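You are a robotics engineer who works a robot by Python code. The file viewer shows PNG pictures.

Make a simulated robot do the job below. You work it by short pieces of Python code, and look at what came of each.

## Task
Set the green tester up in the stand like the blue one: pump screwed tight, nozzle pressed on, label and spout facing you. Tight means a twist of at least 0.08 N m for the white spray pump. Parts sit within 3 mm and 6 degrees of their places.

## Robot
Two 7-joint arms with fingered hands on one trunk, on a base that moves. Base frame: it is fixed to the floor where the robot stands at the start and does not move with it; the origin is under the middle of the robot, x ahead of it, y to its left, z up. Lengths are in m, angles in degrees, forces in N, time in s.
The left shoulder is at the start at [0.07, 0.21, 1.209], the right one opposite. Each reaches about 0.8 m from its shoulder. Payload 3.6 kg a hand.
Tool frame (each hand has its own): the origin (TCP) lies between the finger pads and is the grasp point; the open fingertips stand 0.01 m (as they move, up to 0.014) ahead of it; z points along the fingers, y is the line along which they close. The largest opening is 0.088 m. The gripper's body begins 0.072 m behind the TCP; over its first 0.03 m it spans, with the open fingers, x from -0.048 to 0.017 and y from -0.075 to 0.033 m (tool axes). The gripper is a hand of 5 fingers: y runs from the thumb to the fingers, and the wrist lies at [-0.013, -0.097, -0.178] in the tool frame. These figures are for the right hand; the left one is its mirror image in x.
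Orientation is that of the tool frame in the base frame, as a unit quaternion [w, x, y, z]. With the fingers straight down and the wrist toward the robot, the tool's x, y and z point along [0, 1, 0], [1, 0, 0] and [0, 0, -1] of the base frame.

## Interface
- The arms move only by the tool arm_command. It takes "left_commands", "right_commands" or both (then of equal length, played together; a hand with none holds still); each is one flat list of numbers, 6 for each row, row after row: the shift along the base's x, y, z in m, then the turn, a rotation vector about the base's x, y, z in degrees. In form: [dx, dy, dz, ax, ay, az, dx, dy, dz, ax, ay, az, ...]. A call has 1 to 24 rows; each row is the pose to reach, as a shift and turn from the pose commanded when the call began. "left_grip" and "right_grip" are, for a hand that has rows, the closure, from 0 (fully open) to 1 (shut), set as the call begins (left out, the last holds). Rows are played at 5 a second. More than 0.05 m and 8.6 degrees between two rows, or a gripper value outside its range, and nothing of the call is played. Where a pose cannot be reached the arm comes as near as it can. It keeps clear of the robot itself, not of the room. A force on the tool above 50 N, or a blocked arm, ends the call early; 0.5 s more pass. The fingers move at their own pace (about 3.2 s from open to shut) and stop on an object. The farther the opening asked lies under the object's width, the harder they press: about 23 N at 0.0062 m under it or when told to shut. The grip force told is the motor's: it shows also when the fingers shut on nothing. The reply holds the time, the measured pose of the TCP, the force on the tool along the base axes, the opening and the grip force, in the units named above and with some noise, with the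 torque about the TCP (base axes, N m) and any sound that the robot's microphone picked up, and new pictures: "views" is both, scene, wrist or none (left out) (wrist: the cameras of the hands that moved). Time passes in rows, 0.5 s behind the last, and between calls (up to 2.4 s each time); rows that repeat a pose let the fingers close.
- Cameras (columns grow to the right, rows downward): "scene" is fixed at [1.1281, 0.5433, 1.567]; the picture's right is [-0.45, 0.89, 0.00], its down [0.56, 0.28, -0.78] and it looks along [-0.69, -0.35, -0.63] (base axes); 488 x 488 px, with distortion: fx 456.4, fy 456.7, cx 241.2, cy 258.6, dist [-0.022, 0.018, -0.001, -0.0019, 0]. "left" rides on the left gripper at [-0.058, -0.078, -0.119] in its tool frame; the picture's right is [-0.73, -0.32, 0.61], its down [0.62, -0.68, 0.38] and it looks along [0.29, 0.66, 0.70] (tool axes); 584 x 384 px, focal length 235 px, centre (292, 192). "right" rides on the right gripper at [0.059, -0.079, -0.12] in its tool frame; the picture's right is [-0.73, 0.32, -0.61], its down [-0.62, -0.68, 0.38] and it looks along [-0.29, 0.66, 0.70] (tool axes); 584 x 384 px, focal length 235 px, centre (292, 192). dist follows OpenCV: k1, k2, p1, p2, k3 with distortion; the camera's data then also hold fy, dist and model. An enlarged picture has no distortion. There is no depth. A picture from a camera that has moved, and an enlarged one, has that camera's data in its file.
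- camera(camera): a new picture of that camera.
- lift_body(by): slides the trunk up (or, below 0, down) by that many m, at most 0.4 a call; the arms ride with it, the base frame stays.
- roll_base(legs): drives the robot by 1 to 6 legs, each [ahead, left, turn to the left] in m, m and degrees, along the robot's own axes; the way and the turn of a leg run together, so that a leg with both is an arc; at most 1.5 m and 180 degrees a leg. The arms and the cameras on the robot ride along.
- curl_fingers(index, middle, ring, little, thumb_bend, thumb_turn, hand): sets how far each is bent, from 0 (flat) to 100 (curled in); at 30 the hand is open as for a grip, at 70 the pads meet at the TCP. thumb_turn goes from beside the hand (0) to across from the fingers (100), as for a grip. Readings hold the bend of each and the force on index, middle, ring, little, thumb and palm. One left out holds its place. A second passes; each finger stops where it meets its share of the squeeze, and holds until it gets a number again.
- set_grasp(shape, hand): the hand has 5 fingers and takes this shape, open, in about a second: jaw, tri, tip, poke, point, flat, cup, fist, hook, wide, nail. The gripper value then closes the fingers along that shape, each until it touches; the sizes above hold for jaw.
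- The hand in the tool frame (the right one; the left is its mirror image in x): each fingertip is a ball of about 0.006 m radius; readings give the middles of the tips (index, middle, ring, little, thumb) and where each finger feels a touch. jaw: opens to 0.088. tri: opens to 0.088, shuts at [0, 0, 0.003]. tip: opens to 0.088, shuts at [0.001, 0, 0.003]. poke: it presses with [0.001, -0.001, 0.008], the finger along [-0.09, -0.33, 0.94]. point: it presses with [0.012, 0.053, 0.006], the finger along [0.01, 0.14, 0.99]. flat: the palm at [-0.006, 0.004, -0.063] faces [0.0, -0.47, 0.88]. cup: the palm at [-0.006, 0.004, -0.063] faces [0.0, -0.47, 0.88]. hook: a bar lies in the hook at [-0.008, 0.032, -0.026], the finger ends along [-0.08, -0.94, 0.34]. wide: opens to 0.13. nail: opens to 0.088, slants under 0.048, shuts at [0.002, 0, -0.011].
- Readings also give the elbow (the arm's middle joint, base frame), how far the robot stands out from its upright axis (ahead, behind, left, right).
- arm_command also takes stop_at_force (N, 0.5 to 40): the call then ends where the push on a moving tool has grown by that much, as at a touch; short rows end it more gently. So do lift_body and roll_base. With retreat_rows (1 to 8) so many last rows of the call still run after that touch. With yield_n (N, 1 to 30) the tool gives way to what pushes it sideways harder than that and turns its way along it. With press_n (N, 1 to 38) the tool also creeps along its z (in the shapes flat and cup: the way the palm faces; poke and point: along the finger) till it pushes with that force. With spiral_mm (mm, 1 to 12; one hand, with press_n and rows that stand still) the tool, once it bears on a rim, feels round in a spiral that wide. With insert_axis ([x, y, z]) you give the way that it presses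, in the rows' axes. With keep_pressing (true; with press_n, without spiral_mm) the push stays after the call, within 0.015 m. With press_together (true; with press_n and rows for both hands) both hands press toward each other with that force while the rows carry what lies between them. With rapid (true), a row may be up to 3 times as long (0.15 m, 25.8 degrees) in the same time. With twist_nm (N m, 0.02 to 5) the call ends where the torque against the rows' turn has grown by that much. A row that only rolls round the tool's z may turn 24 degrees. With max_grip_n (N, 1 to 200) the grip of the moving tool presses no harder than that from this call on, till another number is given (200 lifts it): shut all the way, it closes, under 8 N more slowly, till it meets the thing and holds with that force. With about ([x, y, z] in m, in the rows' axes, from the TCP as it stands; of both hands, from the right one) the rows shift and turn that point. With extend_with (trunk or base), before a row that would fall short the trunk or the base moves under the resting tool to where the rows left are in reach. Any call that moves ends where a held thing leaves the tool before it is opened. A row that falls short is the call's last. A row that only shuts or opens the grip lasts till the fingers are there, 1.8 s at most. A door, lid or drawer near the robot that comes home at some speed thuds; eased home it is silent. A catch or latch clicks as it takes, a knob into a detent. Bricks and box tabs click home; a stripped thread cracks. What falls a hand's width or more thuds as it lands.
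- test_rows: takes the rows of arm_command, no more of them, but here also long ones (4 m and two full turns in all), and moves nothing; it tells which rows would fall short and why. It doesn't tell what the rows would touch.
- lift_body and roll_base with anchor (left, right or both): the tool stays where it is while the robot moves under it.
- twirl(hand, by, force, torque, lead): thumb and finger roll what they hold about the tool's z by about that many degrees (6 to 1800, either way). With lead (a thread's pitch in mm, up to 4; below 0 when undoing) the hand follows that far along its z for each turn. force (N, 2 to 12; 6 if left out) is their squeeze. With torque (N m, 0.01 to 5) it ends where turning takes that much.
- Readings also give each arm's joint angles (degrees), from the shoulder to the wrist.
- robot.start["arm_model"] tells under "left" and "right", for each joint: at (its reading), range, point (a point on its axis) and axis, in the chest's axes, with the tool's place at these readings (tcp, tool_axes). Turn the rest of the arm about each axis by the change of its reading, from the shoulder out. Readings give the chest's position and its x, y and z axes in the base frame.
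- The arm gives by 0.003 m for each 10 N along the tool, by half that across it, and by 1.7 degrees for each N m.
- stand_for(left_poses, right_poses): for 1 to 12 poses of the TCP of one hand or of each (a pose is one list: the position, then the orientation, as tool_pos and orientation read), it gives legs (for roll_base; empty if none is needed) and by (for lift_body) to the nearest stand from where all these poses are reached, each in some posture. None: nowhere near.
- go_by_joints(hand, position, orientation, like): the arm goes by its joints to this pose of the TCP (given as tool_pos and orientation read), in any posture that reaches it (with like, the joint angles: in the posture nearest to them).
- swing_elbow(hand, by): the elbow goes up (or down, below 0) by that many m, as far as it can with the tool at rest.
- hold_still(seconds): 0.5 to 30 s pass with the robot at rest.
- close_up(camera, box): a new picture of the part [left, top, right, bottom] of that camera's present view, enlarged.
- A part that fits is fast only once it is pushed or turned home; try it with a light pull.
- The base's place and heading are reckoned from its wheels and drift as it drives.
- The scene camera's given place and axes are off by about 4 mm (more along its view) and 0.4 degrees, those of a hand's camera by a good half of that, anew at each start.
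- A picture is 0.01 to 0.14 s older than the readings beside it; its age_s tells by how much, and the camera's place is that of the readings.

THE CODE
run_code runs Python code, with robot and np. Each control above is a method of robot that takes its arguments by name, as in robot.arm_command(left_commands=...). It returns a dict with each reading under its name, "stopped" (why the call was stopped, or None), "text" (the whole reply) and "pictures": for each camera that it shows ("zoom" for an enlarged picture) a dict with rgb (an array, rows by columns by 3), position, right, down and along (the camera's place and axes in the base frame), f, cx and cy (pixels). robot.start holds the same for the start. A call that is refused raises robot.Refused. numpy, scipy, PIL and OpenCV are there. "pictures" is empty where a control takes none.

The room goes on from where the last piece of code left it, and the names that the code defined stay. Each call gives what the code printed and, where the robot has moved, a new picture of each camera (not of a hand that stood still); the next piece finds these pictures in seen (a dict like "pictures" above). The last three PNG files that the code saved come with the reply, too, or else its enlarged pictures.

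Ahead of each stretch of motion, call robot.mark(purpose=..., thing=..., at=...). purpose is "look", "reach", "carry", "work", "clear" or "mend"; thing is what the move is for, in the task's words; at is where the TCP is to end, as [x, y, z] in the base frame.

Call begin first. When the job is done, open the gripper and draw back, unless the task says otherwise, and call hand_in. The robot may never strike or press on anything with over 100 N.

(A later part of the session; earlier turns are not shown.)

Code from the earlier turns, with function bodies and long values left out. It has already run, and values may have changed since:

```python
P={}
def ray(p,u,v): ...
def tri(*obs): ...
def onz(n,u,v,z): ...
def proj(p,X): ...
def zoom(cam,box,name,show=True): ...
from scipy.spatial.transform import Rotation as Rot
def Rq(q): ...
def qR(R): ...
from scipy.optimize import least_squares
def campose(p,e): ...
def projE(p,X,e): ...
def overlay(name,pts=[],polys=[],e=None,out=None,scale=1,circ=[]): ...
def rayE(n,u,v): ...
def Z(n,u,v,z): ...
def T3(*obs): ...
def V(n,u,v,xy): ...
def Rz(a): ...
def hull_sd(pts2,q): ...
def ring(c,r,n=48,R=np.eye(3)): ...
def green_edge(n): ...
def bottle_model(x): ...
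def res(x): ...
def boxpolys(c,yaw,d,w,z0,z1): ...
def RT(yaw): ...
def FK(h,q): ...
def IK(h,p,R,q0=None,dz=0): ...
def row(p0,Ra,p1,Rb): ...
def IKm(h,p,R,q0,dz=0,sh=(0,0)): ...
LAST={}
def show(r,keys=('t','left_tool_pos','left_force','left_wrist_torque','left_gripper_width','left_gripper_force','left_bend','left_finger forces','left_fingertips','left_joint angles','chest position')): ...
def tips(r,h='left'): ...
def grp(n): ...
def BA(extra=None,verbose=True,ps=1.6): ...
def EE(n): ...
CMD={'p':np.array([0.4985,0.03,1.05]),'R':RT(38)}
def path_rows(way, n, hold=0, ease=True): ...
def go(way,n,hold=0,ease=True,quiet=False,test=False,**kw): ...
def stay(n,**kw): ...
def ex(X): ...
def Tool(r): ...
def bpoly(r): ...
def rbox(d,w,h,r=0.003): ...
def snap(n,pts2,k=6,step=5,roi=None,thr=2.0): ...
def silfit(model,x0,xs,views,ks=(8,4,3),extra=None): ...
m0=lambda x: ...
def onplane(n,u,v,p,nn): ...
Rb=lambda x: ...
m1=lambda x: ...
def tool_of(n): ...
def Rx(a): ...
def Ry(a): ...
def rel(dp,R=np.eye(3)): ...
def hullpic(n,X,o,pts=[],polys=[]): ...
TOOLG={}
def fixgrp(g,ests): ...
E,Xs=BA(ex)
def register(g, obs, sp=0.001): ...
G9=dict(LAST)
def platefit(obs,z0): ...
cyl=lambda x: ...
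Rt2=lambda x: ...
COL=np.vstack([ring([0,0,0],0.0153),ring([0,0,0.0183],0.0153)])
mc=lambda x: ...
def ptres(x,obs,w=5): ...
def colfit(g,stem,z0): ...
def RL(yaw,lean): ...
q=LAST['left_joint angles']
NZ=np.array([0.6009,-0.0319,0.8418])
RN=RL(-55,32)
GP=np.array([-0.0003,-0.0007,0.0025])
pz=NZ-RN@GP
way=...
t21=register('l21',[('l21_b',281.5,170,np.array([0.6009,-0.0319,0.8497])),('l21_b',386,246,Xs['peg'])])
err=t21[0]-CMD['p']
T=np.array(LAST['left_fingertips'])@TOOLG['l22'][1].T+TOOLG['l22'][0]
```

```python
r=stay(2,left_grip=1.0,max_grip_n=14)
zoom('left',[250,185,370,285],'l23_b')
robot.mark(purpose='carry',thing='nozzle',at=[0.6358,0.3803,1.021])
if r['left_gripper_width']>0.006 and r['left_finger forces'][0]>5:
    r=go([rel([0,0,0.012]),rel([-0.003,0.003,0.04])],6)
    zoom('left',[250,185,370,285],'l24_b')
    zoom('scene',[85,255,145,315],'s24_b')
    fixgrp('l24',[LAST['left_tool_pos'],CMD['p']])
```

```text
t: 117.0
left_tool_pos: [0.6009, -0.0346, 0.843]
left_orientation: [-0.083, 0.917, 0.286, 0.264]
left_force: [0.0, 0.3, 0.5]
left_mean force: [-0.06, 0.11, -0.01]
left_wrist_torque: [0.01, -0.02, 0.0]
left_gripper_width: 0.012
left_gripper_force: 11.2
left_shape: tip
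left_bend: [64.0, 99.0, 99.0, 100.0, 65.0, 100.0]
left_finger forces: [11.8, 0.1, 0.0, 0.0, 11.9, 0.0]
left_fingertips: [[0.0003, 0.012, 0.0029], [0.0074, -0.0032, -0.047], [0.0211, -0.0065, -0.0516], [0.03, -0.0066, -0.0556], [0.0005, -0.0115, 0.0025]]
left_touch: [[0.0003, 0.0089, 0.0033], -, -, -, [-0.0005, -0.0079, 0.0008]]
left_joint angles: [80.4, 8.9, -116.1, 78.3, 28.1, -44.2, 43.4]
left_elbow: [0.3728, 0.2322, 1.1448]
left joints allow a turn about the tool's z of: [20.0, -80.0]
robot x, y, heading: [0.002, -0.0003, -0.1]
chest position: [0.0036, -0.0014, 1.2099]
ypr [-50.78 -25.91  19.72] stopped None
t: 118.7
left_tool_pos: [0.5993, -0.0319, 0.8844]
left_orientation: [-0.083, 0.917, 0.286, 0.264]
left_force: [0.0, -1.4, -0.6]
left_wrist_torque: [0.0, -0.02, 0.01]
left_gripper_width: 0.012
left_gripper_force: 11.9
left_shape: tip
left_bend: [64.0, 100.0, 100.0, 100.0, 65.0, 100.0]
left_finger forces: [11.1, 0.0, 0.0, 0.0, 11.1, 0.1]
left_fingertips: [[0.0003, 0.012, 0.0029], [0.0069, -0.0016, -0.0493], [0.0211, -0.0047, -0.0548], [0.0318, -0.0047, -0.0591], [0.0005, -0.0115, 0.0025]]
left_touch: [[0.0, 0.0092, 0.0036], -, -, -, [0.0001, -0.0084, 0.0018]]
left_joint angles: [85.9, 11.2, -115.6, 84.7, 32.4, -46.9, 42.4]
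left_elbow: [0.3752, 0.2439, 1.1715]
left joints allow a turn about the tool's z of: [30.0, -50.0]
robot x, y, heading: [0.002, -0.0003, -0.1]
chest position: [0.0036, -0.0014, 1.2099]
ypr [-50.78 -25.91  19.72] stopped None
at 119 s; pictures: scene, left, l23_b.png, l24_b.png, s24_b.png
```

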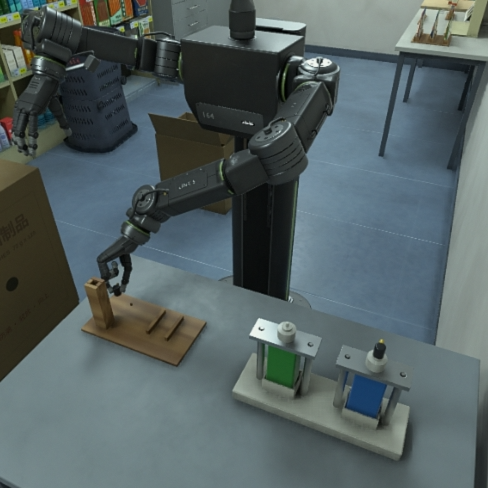

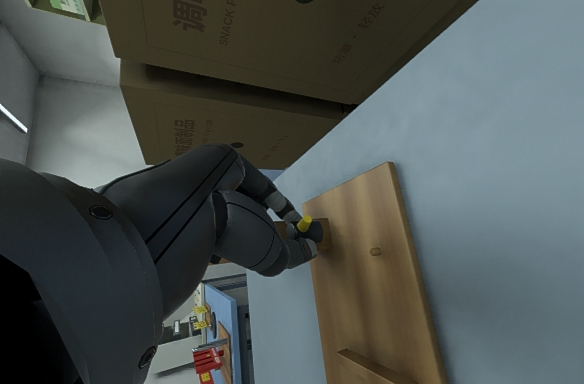

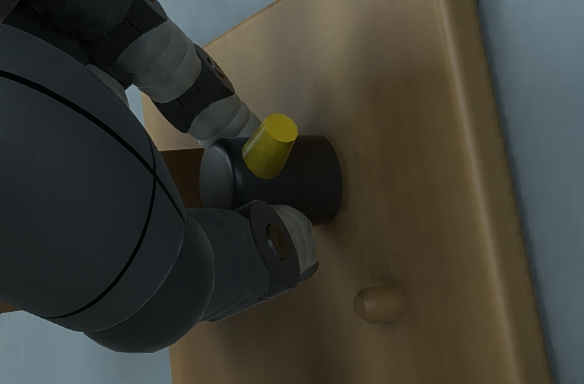

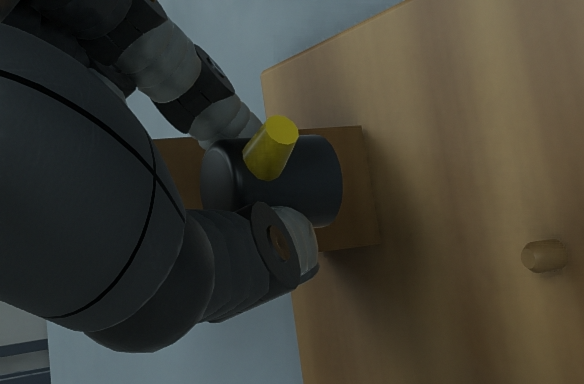

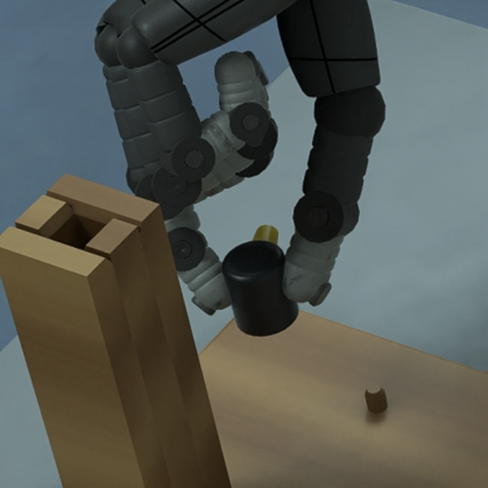

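```python
NZM=np.vstack([ring([0,0,0],0.0083)]+[ring([0,0,0.0208-0.002+0.002*np.sin(a)],0.0063+0.002*np.cos(a)) for a in np.linspace(0,np.pi/2,5)])
SP=np.array([-0.0168,0,0.0152])
mn=lambda x: NZM@Rb(x).T+x[:3]
def pres(x,obs,w=10):
    r=[]
    for n,u,v,X in obs:
        uv,z=projE(P[n],Rb(x)@np.array(X)+x[:3],EE(n));r+=list((uv-[u,v])*z/P[n]['f']*1000)
    return np.tile(r,w)
# spout point of the model, from the standing views (each view shifted onto the nozzle's own outline)
x0=np.array([0.6009,-0.0319,0.8288,30,0,0])
rays=[]
for n,sp in [('l9_noz',(353,115)),('l3_noz',(322.5,257.5)),('l2_noz',(311.5,230)),('l8_noz',(364,113)),('l12_noz',(329,226)),('l21_b',(333,127)),('l22_b',(289,140.5))]:
    o,R=campose(P[n],EE(n))
    y,Q,m=silfit(lambda y: mn(x0)+R[:,:2]@y,[0,0],[.001]*2,{n:None},ks=(14,6,3))
    o,d=rayE(n,*sp);rays.append((o-R[:,:2]@y,d));print(n,np.round(y*1000,1),round(m,2))
A=sum(np.eye(3)-np.outer(d,d) for o,d in rays);b=sum((np.eye(3)-np.outer(d,d))@o for o,d in rays);sp=np.linalg.solve(A,b)
print([round(float(np.linalg.norm(np.cross(sp-o,d)))*1000,2) for o,d in rays]);v=sp-x0[:3];print(v,np.degrees(np.arctan2(-v[1],-v[0])))
SP=np.array([-np.hypot(*v[:2]),0,v[2]]);print(SP)
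obs=[('l24_b',282,130.5,SP)]
x,Q,m=silfit(mn,[0.598,-0.03,0.87,30,0,0],[.001]*3+[1]*3,{'l24_b':lambda u,v:(v<200 or u>320) and not(240<u<300),'s24_b':None},ks=(16,8,4,3),extra=lambda x:pres(x,obs))
print(np.round(x,4),m,pres(x,obs,1));X24=x
hullpic('l24_b',mn(x),'a',pts=[Rb(x)@SP+x[:3]]);hullpic('s24_b',mn(x),'b',pts=[Rb(x)@SP+x[:3]])
for z in(0.983,):
    y,Q,m=silfit(lambda y:COL+[y[0],y[1],z],[0.6358,0.3803],[.001]*2,{'s21_c':None});print('collar',y,m,V('s21_c',267,167,y))
```

```text
l9_noz [-0.7 -0.3] 0.14
l3_noz [-0.2 -0.1] 0.07
l2_noz [-0.2 -0.1] 0.1
l8_noz [-0.3  0.1] 0.14
l12_noz [-0.5 -0.9] 0.08
l21_b [-0.1  0.1] 0.12
l22_b [-0.3 -1.8] 0.09
[0.07, 0.1, 0.22, 0.06, 0.14, 0.18, 0.11]
[-0.01469882 -0.00849443  0.01474116] 30.023563232556786
[-0.01697677  0.          0.01474116]
[ 0.5991 -0.0306  0.8698 33.7042 -0.5797  3.0028] 0.09036753736483424 [ 0.02343064 -0.01132188]
collar [0.63594982 0.38076257] 0.07443939970638724 [0.636  0.3806 1.0151]
at 119 s; pictures: a.png, b.png
```

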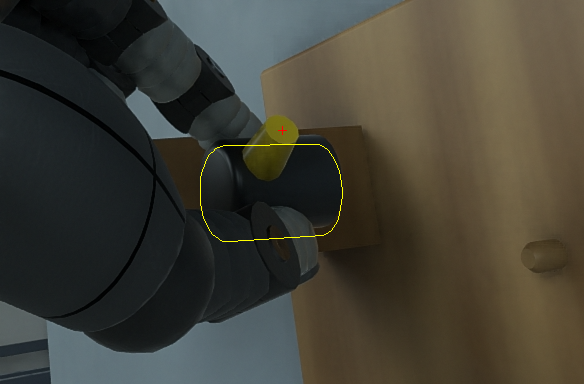

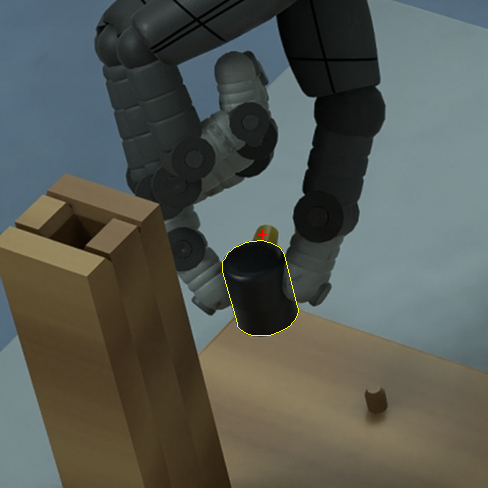

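```python
def nozfit(ln,sn,x0,spl,sh0=(0,0),roil=None,rois=None,ks=(10,6,4,3),sps=None):
    x=np.concatenate([x0,sh0]);Rl=campose(P[ln],EE(ln))[1]
    def X(x,n,pts): return np.array(pts)@Rb(x).T+x[:3]+(Rl[:,:2]@x[6:8] if n==ln else 0)
    for k in ks:
        Q={n:snap(n,projE(P[n],X(x,n,NZM),EE(n))[0],k,step=3,roi=ro,thr=1.0) for n,ro in((ln,roil),(sn,rois))}
        def res(x):
            r=[x[6:8]*100]
            for n,q in Q.items():
                b,z=projE(P[n],X(x,n,NZM),EE(n));r.append(hull_sd(b,q)*z.mean()/P[n]['f']*1000)
            for n,s_,w in((ln,spl,10),(sn,sps,3)):
                if s_: uv,z=projE(P[n],X(x,n,SP),EE(n));r.append(np.tile((uv-s_)*z/P[n]['f']*1000,w))
            return np.concatenate(r)
        s=least_squares(res,x,x_scale=[.001]*3+[1]*3+[.001]*2,loss='cauchy',f_scale=0.2);x=s.x
    print('nozzle',np.round(x,4),round(float(np.median(abs(s.fun))),3))
    hullpic(ln,X(x,ln,NZM),'a',pts=[X(x,ln,SP)]);hullpic(sn,X(x,sn,NZM),'b',pts=[X(x,sn,SP)])
    return x
roil=lambda u,v:(v<200 or u>320) and not(245<u<302)
X24=nozfit('l24_b','s24_b',[0.5991,-0.0306,0.8698,30,0,0],(282,130.5),(0,-0.0015),roil)
```

```text
nozzle [ 0.6041 -0.0253  0.8766 28.2011  0.7845  1.0919  0.0079 -0.0082] 0.065
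at 119 s; pictures: a.png, b.png
```

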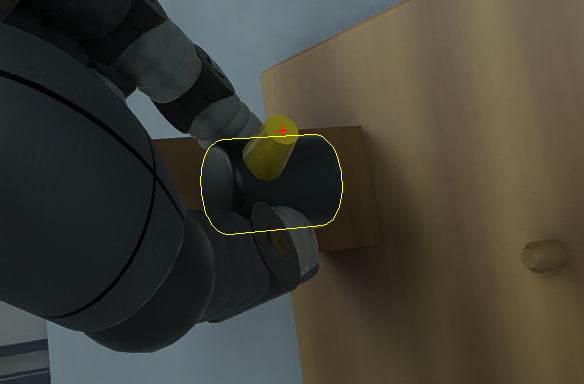

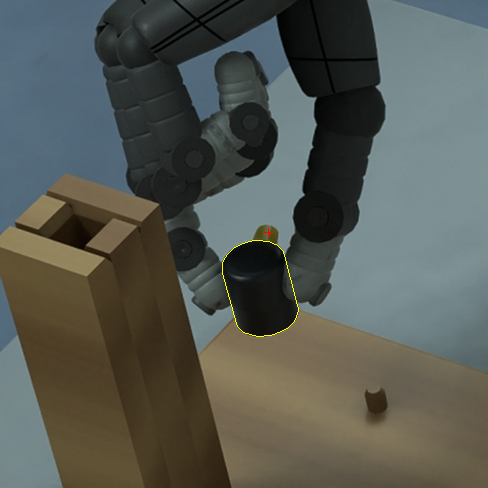

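```python
STEM=np.array([0.636,0.3807,1.0152])
RNP=Rz(-25.6)@RN
ph=np.array([STEM[0]-0.001,STEM[1],1.035])
robot.mark(purpose='carry',thing='nozzle',at=[float(ph[0]),float(ph[1]),1.02])
way=[([0.585,0.0,0.96],Rz(-2)@RN),([0.595,0.2,1.055],Rz(-14)@RN),(ph+[-0.004,-0.025,0.028],Rz(-24.5)@RN),(ph,RNP)]
go(way,20,test=True)
r=go(way,20,hold=2)
zoom('left',[265,185,385,285],'l25_b')
zoom('scene',[258,285,318,345],'s25_b')
zoom('left',[280,120,480,384],'l25_c')
fixgrp('l25',[LAST['left_tool_pos'],CMD['p']]);print(CMD['p'],TOOLG['l25'][0],np.degrees(Rot.from_matrix(TOOLG['l25'][1]@RNP.T).as_rotvec()))
```

```text
every row is in reach
left fingertips at the last pose, as now bent (base frame): [[0.638, 0.369, 1.032], [0.615, 0.379, 1.08], [0.623, 0.383, 1.093], [0.629, 0.384, 1.101], [0.634, 0.392, 1.033]]
t: 124.0
left_tool_pos: [0.6361, 0.38, 1.0353]
left_orientation: [-0.021, 0.958, 0.077, 0.275]
left_force: [0.3, 0.5, 0.4]
left_mean force: [-0.02, -0.03, -0.01]
left_wrist_torque: [-0.02, 0.0, -0.02]
left_gripper_width: 0.0103
left_gripper_force: 14.0
left_shape: tip
left_bend: [65.0, 100.0, 100.0, 100.0, 65.0, 100.0]
left_finger forces: [12.7, 0.0, 0.0, 0.1, 12.7, 0.0]
left_fingertips: [[-0.0024, 0.0105, 0.0029], [0.0069, -0.0016, -0.0493], [0.0213, -0.0036, -0.055], [0.0318, -0.0047, -0.0591], [-0.0009, -0.0122, 0.0035]]
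left_touch: [[-0.0027, 0.008, 0.0028], -, -, -, [-0.0015, -0.0085, 0.0028]]
left_joint angles: [96.9, 61.0, -104.3, 68.0, 133.9, -50.0, -101.6]
left_elbow: [0.2413, 0.4639, 1.2238]
left joints allow a turn about the tool's z of: [90.0, -40.0]
robot x, y, heading: [0.002, -0.0003, -0.1]
chest position: [0.0024, 0.0013, 1.2087]
ypr [-79.23 -31.59   5.56] stopped None
[0.635  0.3807 1.035 ] [0.63557656 0.38063753 1.03443989] [ 0.01705041 -0.18932436 -0.27341124]
at 124 s; pictures: scene, left, l25_b.png, s25_b.png, l25_c.png
```

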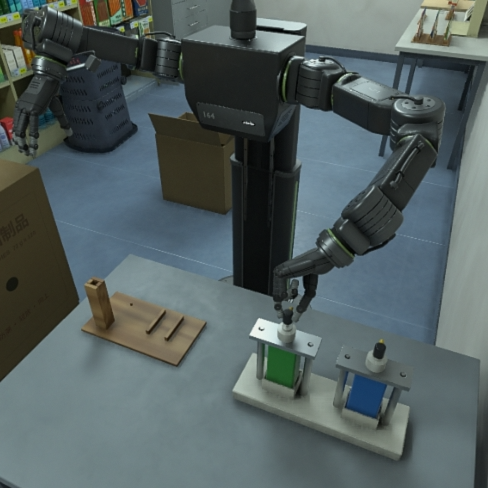

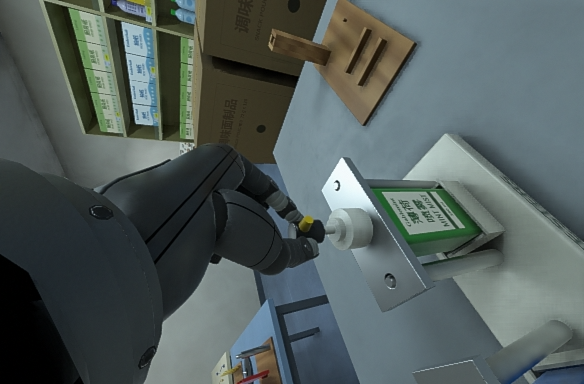

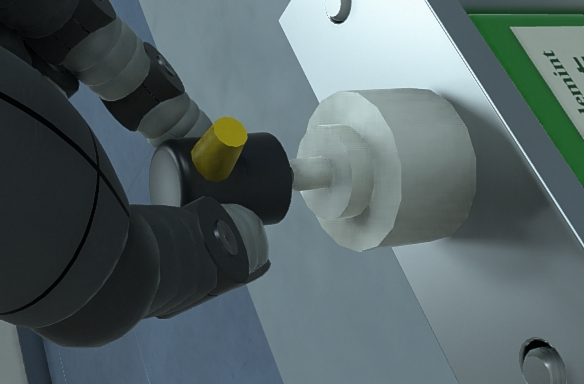

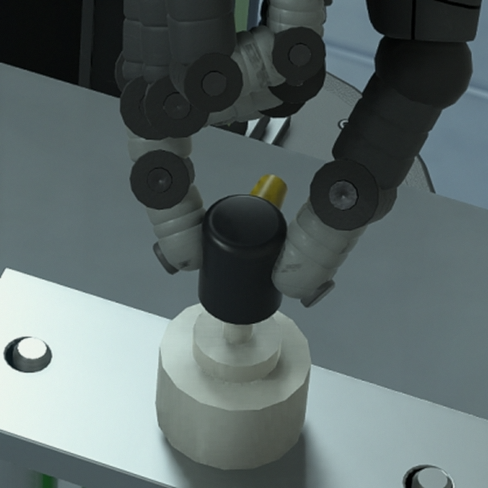

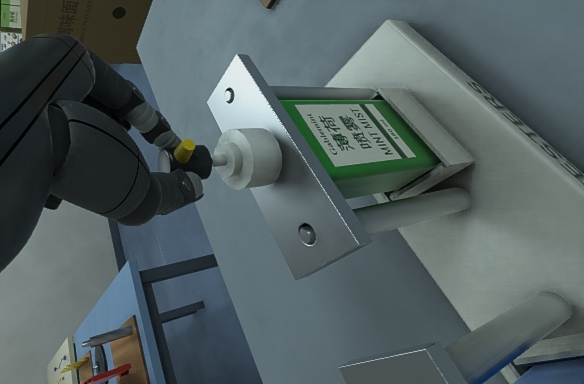

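```python
def relfit(ln,sn,x0,spl,roil,sps=None):
    y,Q,m=silfit(lambda y:COL+[y[0],y[1],0.983],[0.6358,0.3805],[.001]*2,{sn:None});print('collar',np.round(y,4),round(m,3))
    P[ln]['de']=np.zeros(6);Rl=campose(P[ln],EE(ln))[1];C=COL+[y[0],y[1],0.983]
    sh,Q,m=silfit(lambda s:C+Rl@s,[0,0,0],[.001]*3,{ln:None},ks=(12,6,3),extra=lambda s:np.tile(s[2]*100,10));print('shift',np.round(sh*1000,1),round(m,3))
    P[ln]['de']=np.concatenate([-sh,[0,0,0]])
    obs=[(ln,*spl,SP)]
    x,Q,m=silfit(mn,x0,[.001]*3+[1]*3,{ln:roil,sn:None},ks=(12,6,4,3),extra=lambda x:pres(x,obs))
    print('nozzle',np.round(x,4),round(m,3),'offset mm',np.round((x[:2]-y)*1000,2))
    hullpic(ln,mn(x),'a',pts=[Rb(x)@SP+x[:3]],polys=[C[:49],C[49:]]);hullpic(sn,mn(x),'b',pts=[Rb(x)@SP+x[:3]],polys=[C[:49],C[49:]])
    return x,y
X25,C25=relfit('l25_b','s25_b',[0.636,0.3807,1.021,3,0,0],(231,131.5),lambda u,v:(v<200 or u>270) and not(192<u<250))
```

```text
collar [0.636  0.3808] 0.101
shift [ 0.4 -1.5 -0.1] 0.077
nozzle [0.6363 0.3806 1.0196 1.4619 0.7642 0.918 ] 0.162 offset mm [ 0.35 -0.14]
at 124 s; pictures: a.png, b.png
```

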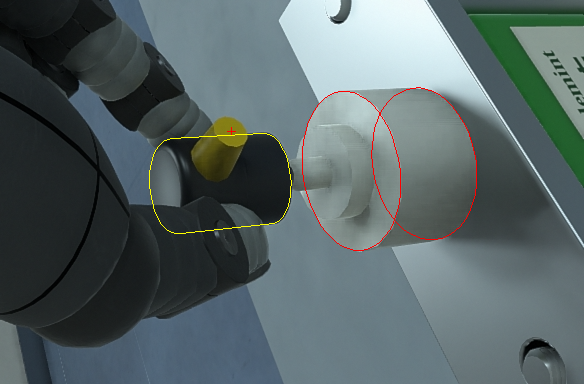

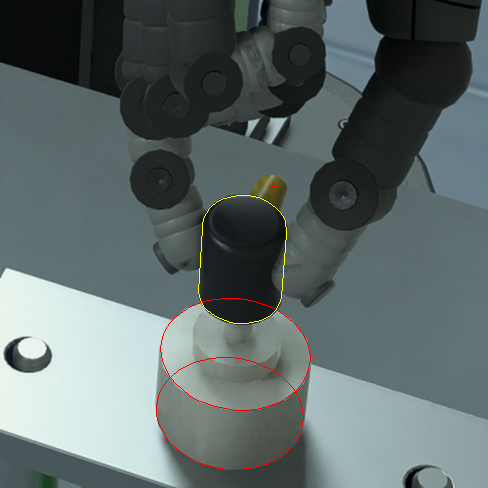

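```python
robot.mark(purpose='work',thing='nozzle',at=[0.635,0.3807,1.0205])
Rc=Rz(0.7)@Rx(-0.5)@Ry(-0.5)
c25=CMD['p'].copy()
r=go([rel([-0.0003,0.0002,-0.003],Rc),rel([-0.0003,0.0002,-0.0155],Rc)],10,ease=False,hold=2,stop_at_force=7)
zoom('left',[265,185,385,285],'l26_b')
zoom('scene',[258,285,318,345],'s26_b')
fixgrp('l26',[LAST['left_tool_pos']])
```

```text
t: 126.8
left_tool_pos: [0.635, 0.3806, 1.0261]
left_orientation: [-0.021, 0.956, 0.082, 0.281]
left_force: [-0.1, 0.3, 1.4]
left_wrist_torque: [-0.01, 0.02, -0.03]
left_gripper_width: 0.0102
left_gripper_force: 14.0
left_shape: tip
left_bend: [65.0, 100.0, 100.0, 100.0, 65.0, 100.0]
left_finger forces: [13.2, 0.0, 0.0, 0.0, 13.0, 0.0]
left_fingertips: [[-0.0024, 0.0105, 0.0029], [0.0069, -0.0016, -0.0493], [0.0213, -0.0036, -0.055], [0.0318, -0.0047, -0.0591], [-0.0007, -0.0124, 0.0033]]
left_touch: [[-0.0027, 0.0081, 0.0029], -, -, -, [-0.0002, -0.0087, 0.003]]
left_joint angles: [95.1, 61.7, -103.5, 69.0, 133.8, -48.1, -102.0]
left_elbow: [0.2388, 0.4652, 1.2194]
left joints allow a turn about the tool's z of: [100.0, -40.0]
robot x, y, heading: [0.002, -0.0003, -0.1]
chest position: [0.0021, 0.0011, 1.2086]
stopped in row 11 (left hand): the force on the tool changed by as much as was asked; the commanded pose now lies on the row's line, as far along as the tool got
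ypr [-78.5  -32.26   5.85] stopped stopped in row 11 (left hand): the force on the tool changed by as much as was asked; the commanded pose now lies on the row's line, as far along as the tool got
at 127 s; pictures: scene, left, l26_b.png, s26_b.png
```

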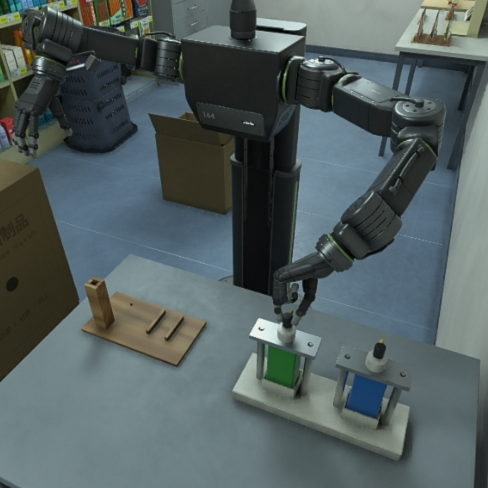

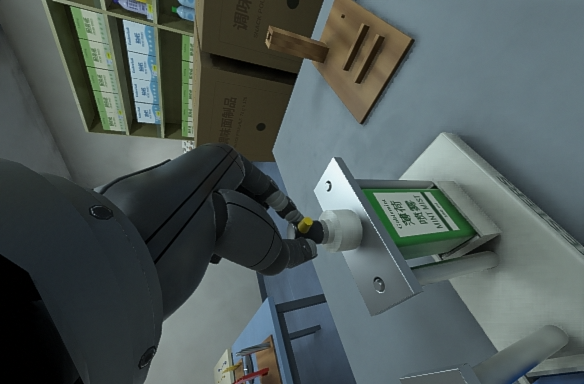

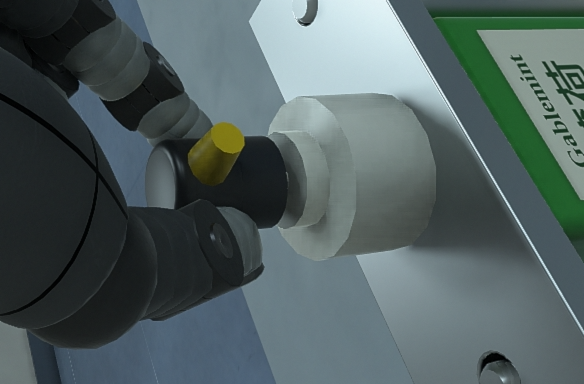

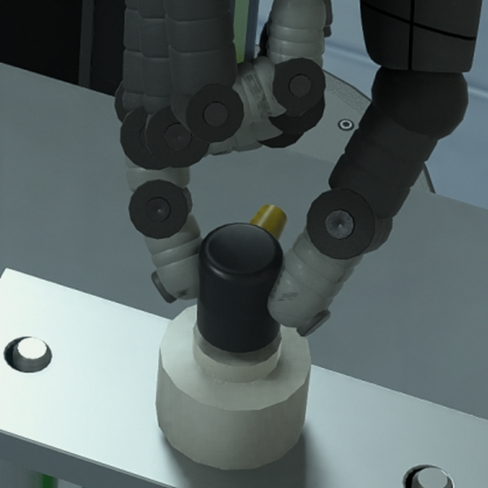

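```python
X26,C26=relfit('l26_b','s26_b',[0.636,0.3807,1.0105,3,0,0],(228,138.5),lambda u,v:(v<200 or u>265) and not(188<u<248))
```

```text
collar [0.636  0.3808] 0.123
shift [-0.4 -1.4 -0. ] 0.085
nozzle [ 0.6361  0.3808  1.0108 -1.6094  0.2032  2.1838] 0.124 offset mm [ 0.04 -0.05]
at 127 s; pictures: a.png, b.png
```

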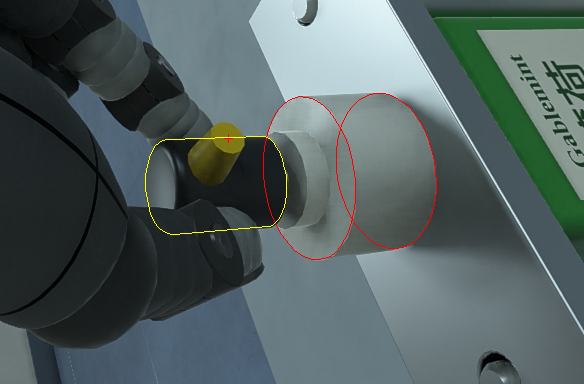

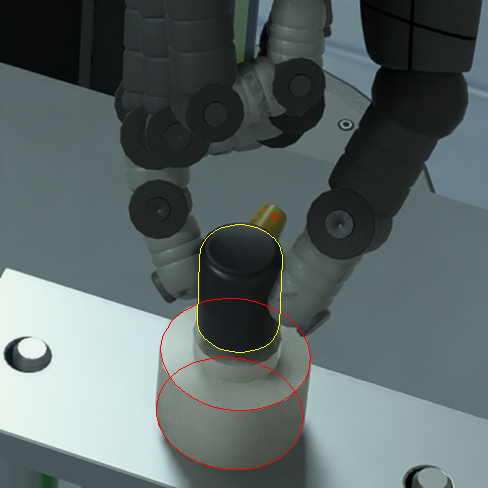

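```python
RYc=Ry(90)
SPM=np.vstack([ring([-0.008,0,SP[2]],0.0036,R=RYc),ring(SP,0.0027,R=RYc)])
def spoutyaw(n,x0,out=None):
    x0=np.array(x0,float);Rl=campose(P[n],EE(n))[1]
    top=lambda s:mn(x0)+Rl[:,:2]@s
    vmid=projE(P[n],x0[:3]+[0,0,0.014],EE(n))[0][1]
    s,Q,m=silfit(top,[0,0],[.001]*2,{n:lambda u,v:v<vmid},ks=(6,4,3))
    o=x0[:3]+Rl[:,:2]@s
    a=np.asarray(P[n]['rgb']).astype(float);yl=np.clip(((a[...,0]+a[...,1])/2-a[...,2])/((a[...,0]+a[...,1])/2+10)/0.6,0,1)>0.5
    c=projE(P[n],Rb(x0)@SP+o,EE(n))[0];vv,uu=np.mgrid[:a.shape[0],:a.shape[1]];near=np.hypot(uu-c[0],vv-c[1])<45
    q=np.stack([uu[near],vv[near]],1)+0.5;yl=yl[near];body=hull_sd(projE(P[n],top(s),EE(n))[0],q)<1
    best=[]
    for yaw in np.arange(x0[3]-10,x0[3]+10,0.25):
        x=x0.copy();x[3]=yaw;mk=(hull_sd(projE(P[n],SPM@Rb(x).T+o,EE(n))[0],q)<0)&~body
        best.append(((mk&yl).sum()/((mk|(yl&~body)).sum()),yaw))
    return np.round(max(best),2)
zoom('scene',[350,320,410,380],'s26_blue',False)
print('standing',spoutyaw('s22_b',[0.6009,-0.0319,0.8288,30,0,0]))
print('blue',spoutyaw('s26_blue',[0.6277,0.5307,1.0067,3.4,0,0]))
print('hover',spoutyaw('s25_b',X25),'now',spoutyaw('s26_b',X26))
```

```text
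standing [ 0.83 29.5 ]
blue [0.92 3.65]
hover [0.82 1.96] now [ 0.83 -0.61]
at 127 s; pictures: 172_zoom.png
```

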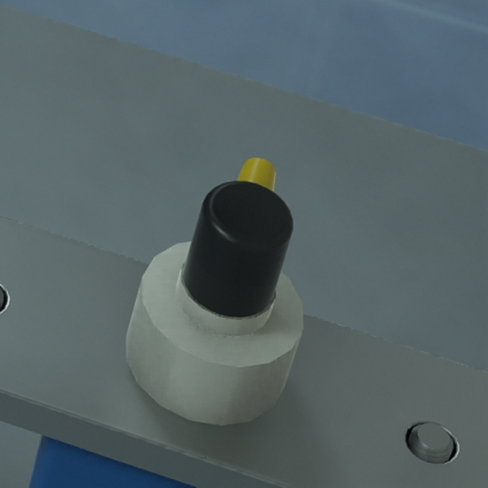

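```python
CMD['p']=np.array([0.6347,0.3809,1.0258]);CMD['R']=Rc@RNP
r=go([rel([0,0.0003,0],Rz(4.5)@Rx(-0.8))],4,left_grip=1.0,max_grip_n=22,quiet=True)
zoom('scene',[258,285,318,345],'s27_b',False);x=X26.copy();x[3]=3;print('yaw',spoutyaw('s27_b',x))
r=go([rel([0,0,-0.010])],10,ease=False,hold=2,stop_at_force=15)
zoom('left',[265,185,385,285],'l28_b')
zoom('scene',[258,285,318,345],'s28_b')
fixgrp('l28',[LAST['left_tool_pos']])
```

```text
128.1 [0.6342, 0.3809, 1.0252] [0.5, 0.8, -0.4] 0.0093 None
yaw [ 0.78 12.5 ]
t: 130.7
left_tool_pos: [0.6341, 0.3795, 1.0194]
left_orientation: [-0.023, 0.951, 0.121, 0.283]
left_force: [-1.6, 0.9, 10.8]
left_mean force: [-1.08, 0.71, 10.37]
left_wrist_torque: [-0.02, -0.01, -0.03]
left_gripper_width: 0.0089
left_gripper_force: 22.4
left_shape: tip
left_bend: [65.0, 100.0, 100.0, 100.0, 65.0, 100.0]
left_finger forces: [22.2, 0.0, 0.1, 0.1, 23.9, 0.0]
left_fingertips: [[0.0001, 0.0105, 0.0021], [0.0069, -0.0016, -0.0493], [0.0213, -0.0036, -0.055], [0.0318, -0.0047, -0.0591], [0.0017, -0.0112, 0.0014]]
left_touch: [[0.0001, 0.009, 0.0032], -, -, -, [0.0012, -0.0078, 0.0018]]
left_joint angles: [94.6, 62.8, -104.0, 72.0, 131.5, -42.9, -96.8]
left_elbow: [0.2341, 0.4659, 1.2134]
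left joints allow a turn about the tool's z of: [110.0, -30.0]
robot x, y, heading: [0.002, -0.0003, -0.1]
chest position: [0.0011, 0.0007, 1.2089]
heard: snap
ypr [-73.29 -32.2    7.62] stopped None
at 131 s; pictures: scene, left, l28_b.png, s28_b.png
```

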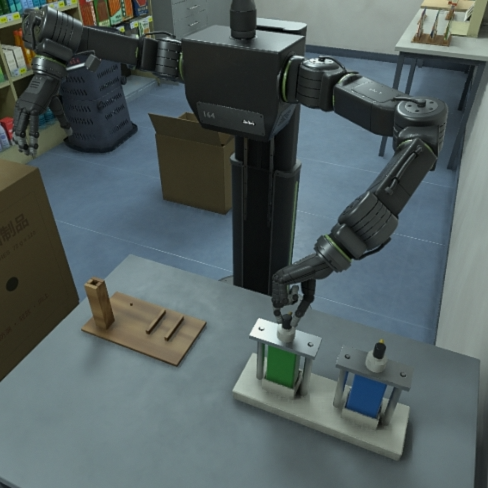

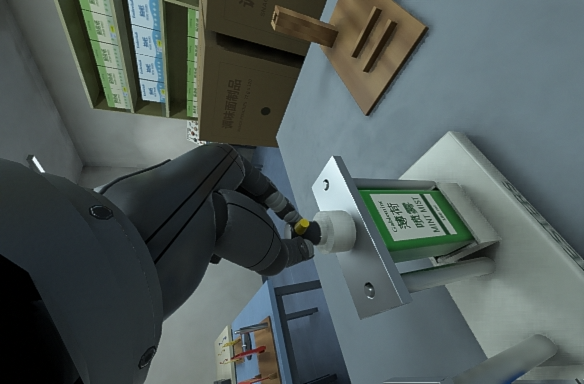

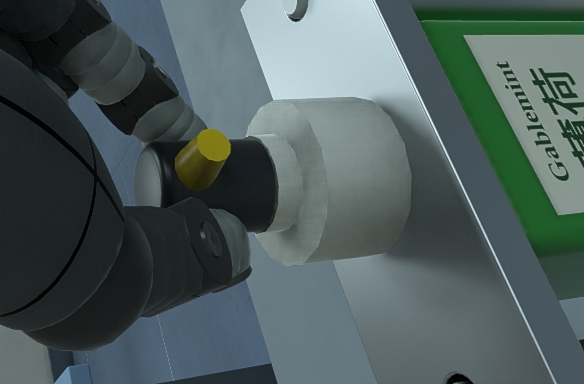

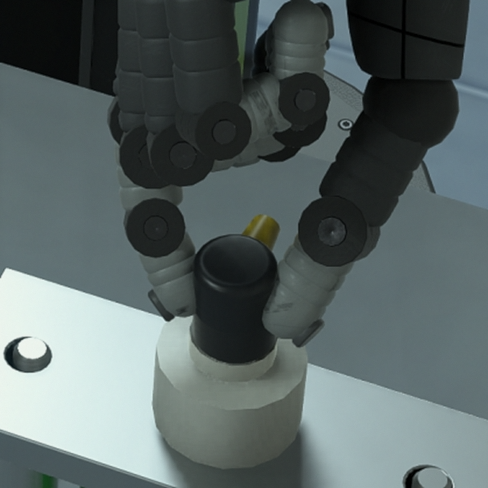

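```python
X28,C28=relfit('l28_b','s28_b',[0.6355,0.380,1.0065,3,0,0],(214,145),lambda u,v:(v<200 or u>255) and not(175<u<235))
x=X28.copy();x[4:6]=0;print(spoutyaw('s28_b',x))
overlay('s27_b',out='c')
```

```text
collar [0.6361 0.3801] 0.152
shift [ 0.3 -1.6  0.3] 0.092
nozzle [ 0.6359  0.3795  1.0073 -0.3402  1.4601  0.6129] 0.139 offset mm [-0.16 -0.55]
[0.8  1.16]
at 131 s; pictures: a.png, b.png, c.png
```

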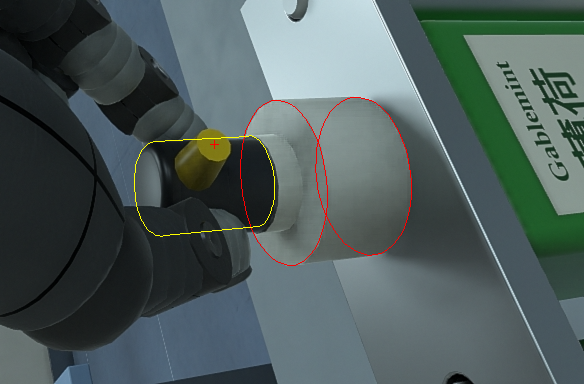

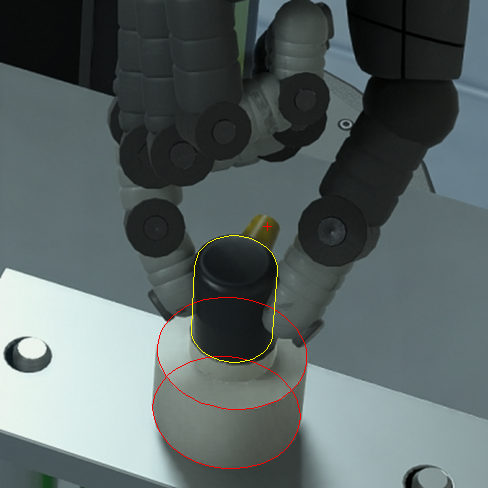

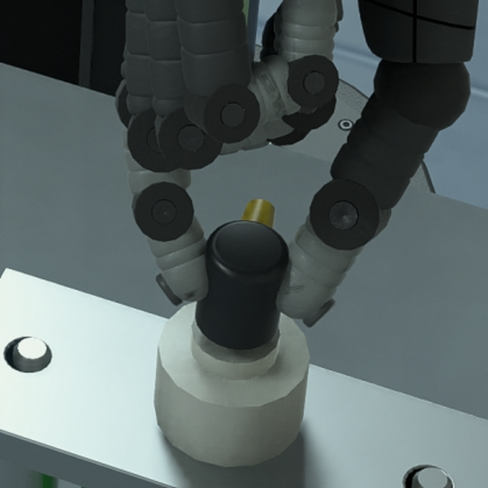

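```python
r=go([rel([0,0,0.0062])],5,ease=False,hold=3)
zoom('left',[265,185,385,285],'l29_b')
zoom('scene',[258,285,318,345],'s29_b')
fixgrp('l29',[LAST['left_tool_pos']])
x=X28.copy();x[3:6]=[4,0,0];print(spoutyaw('s29_b',x))
```

```text
t: 132.4
left_tool_pos: [0.6355, 0.3812, 1.0207]
left_orientation: [-0.024, 0.952, 0.12, 0.28]
left_force: [-0.2, -0.2, 0.7]
left_mean force: [-0.33, -0.05, 1.91]
left_wrist_torque: [0.01, 0.03, -0.06]
left_gripper_width: 0.009
left_gripper_force: 21.9
left_shape: tip
left_bend: [65.0, 100.0, 100.0, 100.0, 65.0, 100.0]
left_finger forces: [21.1, 0.0, 0.0, 0.1, 20.9, 0.0]
left_fingertips: [[0.0001, 0.0105, 0.0021], [0.0069, -0.0016, -0.0493], [0.0213, -0.0036, -0.055], [0.0318, -0.0047, -0.0591], [-0.0016, -0.0113, 0.0025]]
left_touch: [[-0.001, 0.0093, 0.0034], -, -, -, [-0.001, -0.0079, 0.0038]]
left_joint angles: [95.0, 63.0, -103.9, 72.2, 131.0, -43.5, -96.3]
left_elbow: [0.2339, 0.4719, 1.2166]
left joints allow a turn about the tool's z of: [110.0, -30.0]
robot x, y, heading: [0.002, -0.0003, -0.1]
chest position: [0.0027, 0.0003, 1.2098]
ypr [-73.45 -31.84   7.64] stopped None
[0.81 7.25]
at 132 s; pictures: scene, l29_b.png, s29_b.png
```

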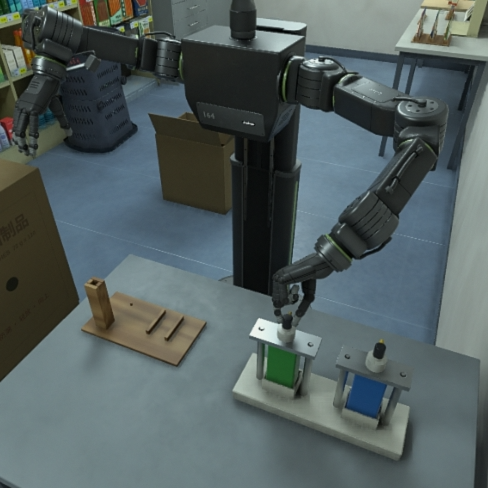

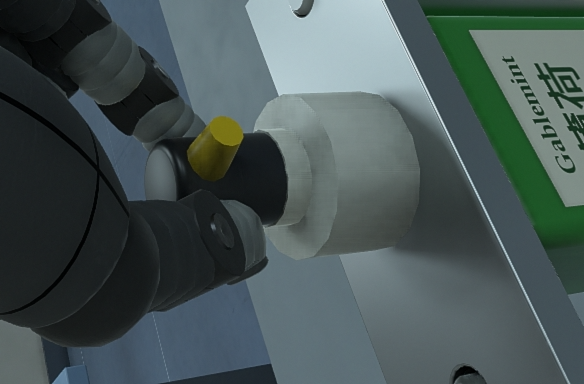

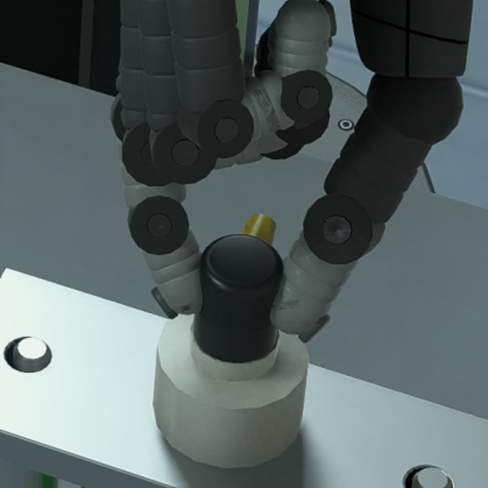

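```python
zoom('scene',[250,335,320,405],'s29_c',False)
r=go([rel([0,0,0.003],Rz(-2))],3,ease=False,hold=3)
zoom('left',[265,185,385,285],'l30_b')
zoom('scene',[258,285,318,345],'s30_b')
zoom('scene',[250,335,320,405],'s30_c')
fixgrp('l30',[LAST['left_tool_pos']])
x=X28.copy();x[3:6]=[6,0,0];x[2]+=0.0005;print(spoutyaw('s30_b',x))
```

```text
t: 133.7
left_tool_pos: [0.6366, 0.3815, 1.023]
left_orientation: [-0.02, 0.954, 0.106, 0.28]
left_force: [0.0, -0.1, -2.1]
left_mean force: [0.01, 0.11, -2.37]
left_wrist_torque: [0.05, 0.01, -0.03]
left_gripper_width: 0.009
left_gripper_force: 22.3
left_shape: tip
left_bend: [65.0, 100.0, 100.0, 100.0, 65.0, 100.0]
left_finger forces: [20.8, 0.0, 0.0, 0.0, 21.0, 0.1]
left_fingertips: [[0.0001, 0.0105, 0.0021], [0.0069, -0.0016, -0.0493], [0.0213, -0.0036, -0.055], [0.0318, -0.0047, -0.0591], [-0.0024, -0.0114, 0.0019]]
left_touch: [[-0.0009, 0.0088, 0.0036], -, -, -, [-0.0022, -0.0088, 0.0031]]
left_joint angles: [94.6, 62.7, -103.0, 71.0, 132.0, -45.4, -98.4]
left_elbow: [0.2376, 0.4716, 1.2148]
left joints allow a turn about the tool's z of: [100.0, -40.0]
robot x, y, heading: [0.002, -0.0003, -0.1]
chest position: [0.0032, 0.0007, 1.2099]
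ypr [-75.42 -32.     6.6 ] stopped None
[ 0.79 11.75]
at 134 s; pictures: scene, l30_b.png, s30_b.png, s30_c.png
```

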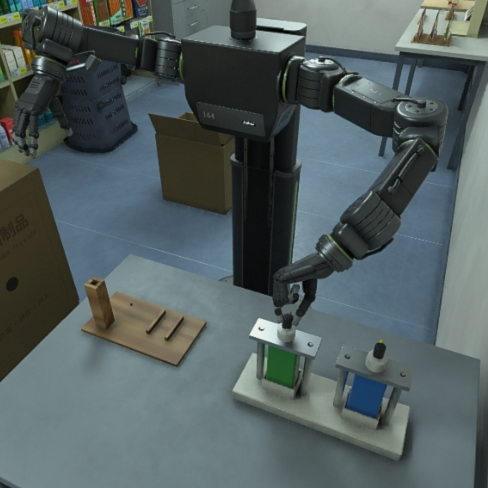

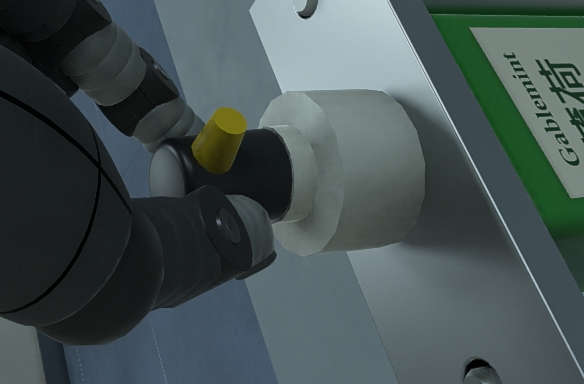

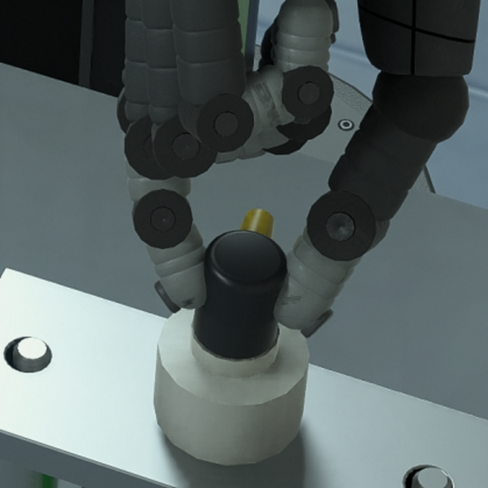

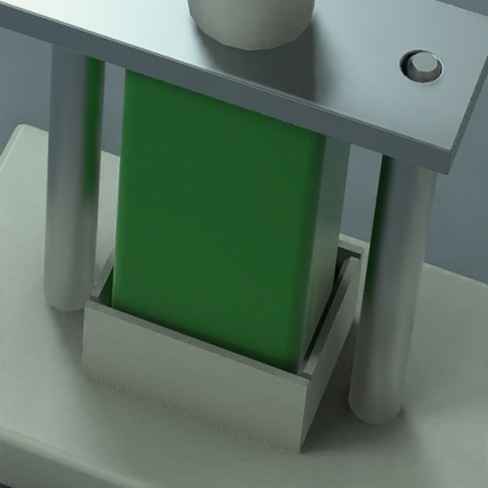

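```python
r=go([rel([-0.0003,0,-0.002],Rz(-2))],4,ease=False,hold=2,left_grip=1.0,max_grip_n=8)
zoom('left',[265,185,385,285],'l31_b')
zoom('scene',[258,285,318,345],'s31_b')
fixgrp('l31',[LAST['left_tool_pos']])
x=X28.copy();x[3:6]=[4,0,0];print(spoutyaw('s31_b',x))
```

```text
t: 135.0
left_tool_pos: [0.6353, 0.3807, 1.0208]
left_orientation: [-0.014, 0.956, 0.089, 0.28]
left_force: [-0.4, 0.0, -1.5]
left_mean force: [0.42, -0.39, -0.59]
left_wrist_torque: [-0.01, -0.01, 0.02]
left_gripper_width: 0.0106
left_gripper_force: 8.3
left_shape: tip
left_bend: [64.0, 100.0, 100.0, 100.0, 65.0, 100.0]
left_finger forces: [8.6, 0.1, 0.0, 0.0, 8.3, 0.0]
left_fingertips: [[0.0001, 0.0105, 0.0021], [0.0069, -0.0016, -0.0493], [0.0213, -0.0036, -0.055], [0.0318, -0.0047, -0.0591], [-0.0005, -0.0129, 0.0024]]
left_touch: [[-0.001, 0.0072, 0.0033], -, -, -, [-0.0012, -0.009, 0.0024]]
left_joint angles: [93.5, 62.0, -101.7, 69.0, 133.6, -47.8, -101.7]
left_elbow: [0.2381, 0.4679, 1.2106]
left joints allow a turn about the tool's z of: [100.0, -40.0]
robot x, y, heading: [0.002, -0.0003, -0.1]
chest position: [0.0031, 0.0005, 1.2099]
ypr [-77.86 -32.18   5.19] stopped None
[0.82 8.25]
at 135 s; pictures: scene, l31_b.png, s31_b.png
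```

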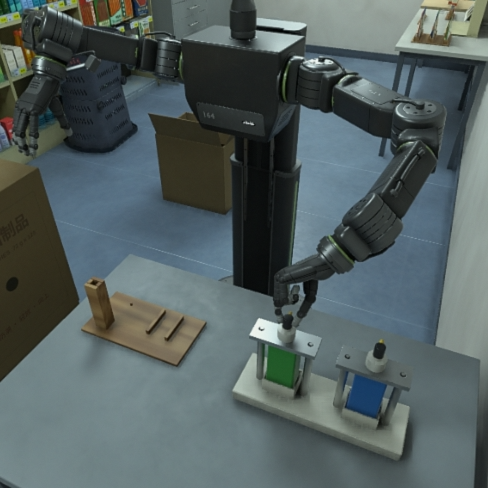

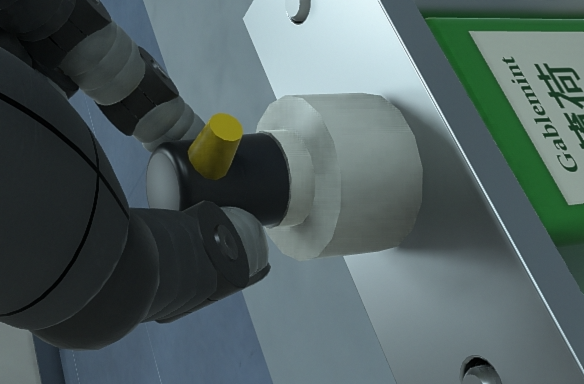

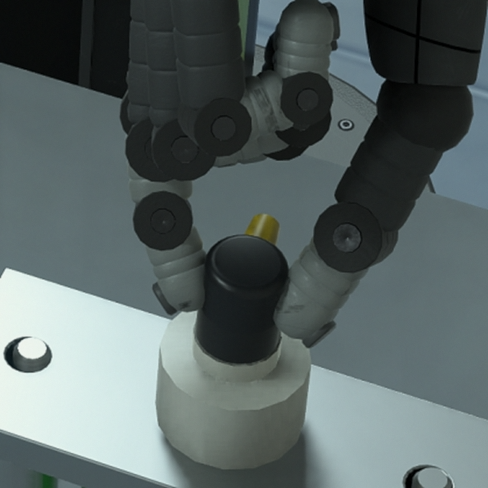

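```python
r=go([rel([0,0,-0.0004],Rz(-5))],3,hold=1)
zoom('left',[265,185,385,285],'l32_b')
zoom('scene',[258,285,318,345],'s32_b')
fixgrp('l32',[LAST['left_tool_pos']])
x=X28.copy();x[3:6]=[4,0,0];x[1]+=0.001;print(spoutyaw('s32_b',x))
```

```text
t: 136.1
left_tool_pos: [0.6352, 0.3805, 1.0203]
left_orientation: [-0.001, 0.959, 0.046, 0.281]
left_force: [-0.4, -0.7, 1.0]
left_wrist_torque: [-0.02, -0.01, -0.02]
left_gripper_width: 0.0121
left_gripper_force: 4.0
left_shape: tip
left_bend: [63.0, 99.0, 100.0, 100.0, 64.0, 100.0]
left_finger forces: [4.3, 0.0, 0.0, 0.0, 3.8, 0.1]
left_fingertips: [[-0.0002, 0.0115, 0.0038], [0.0069, -0.0022, -0.0469], [0.0213, -0.0037, -0.0533], [0.0311, -0.005, -0.0576], [-0.0003, -0.0134, 0.0018]]
left_touch: [[-0.0006, 0.008, 0.0026], -, -, -, [-0.0008, -0.0085, 0.002]]
left_joint angles: [91.5, 60.4, -99.1, 64.6, 136.6, -53.3, -108.9]
left_elbow: [0.2467, 0.4619, 1.2084]
left joints allow a turn about the tool's z of: [90.0, -50.0]
robot x, y, heading: [0.002, -0.0003, -0.1]
chest position: [0.0029, 0.0004, 1.2099]
ypr [-83.96 -32.58   1.89] stopped None
[0.85 3.5 ]
at 136 s; pictures: scene, left, l32_b.png, s32_b.png
```

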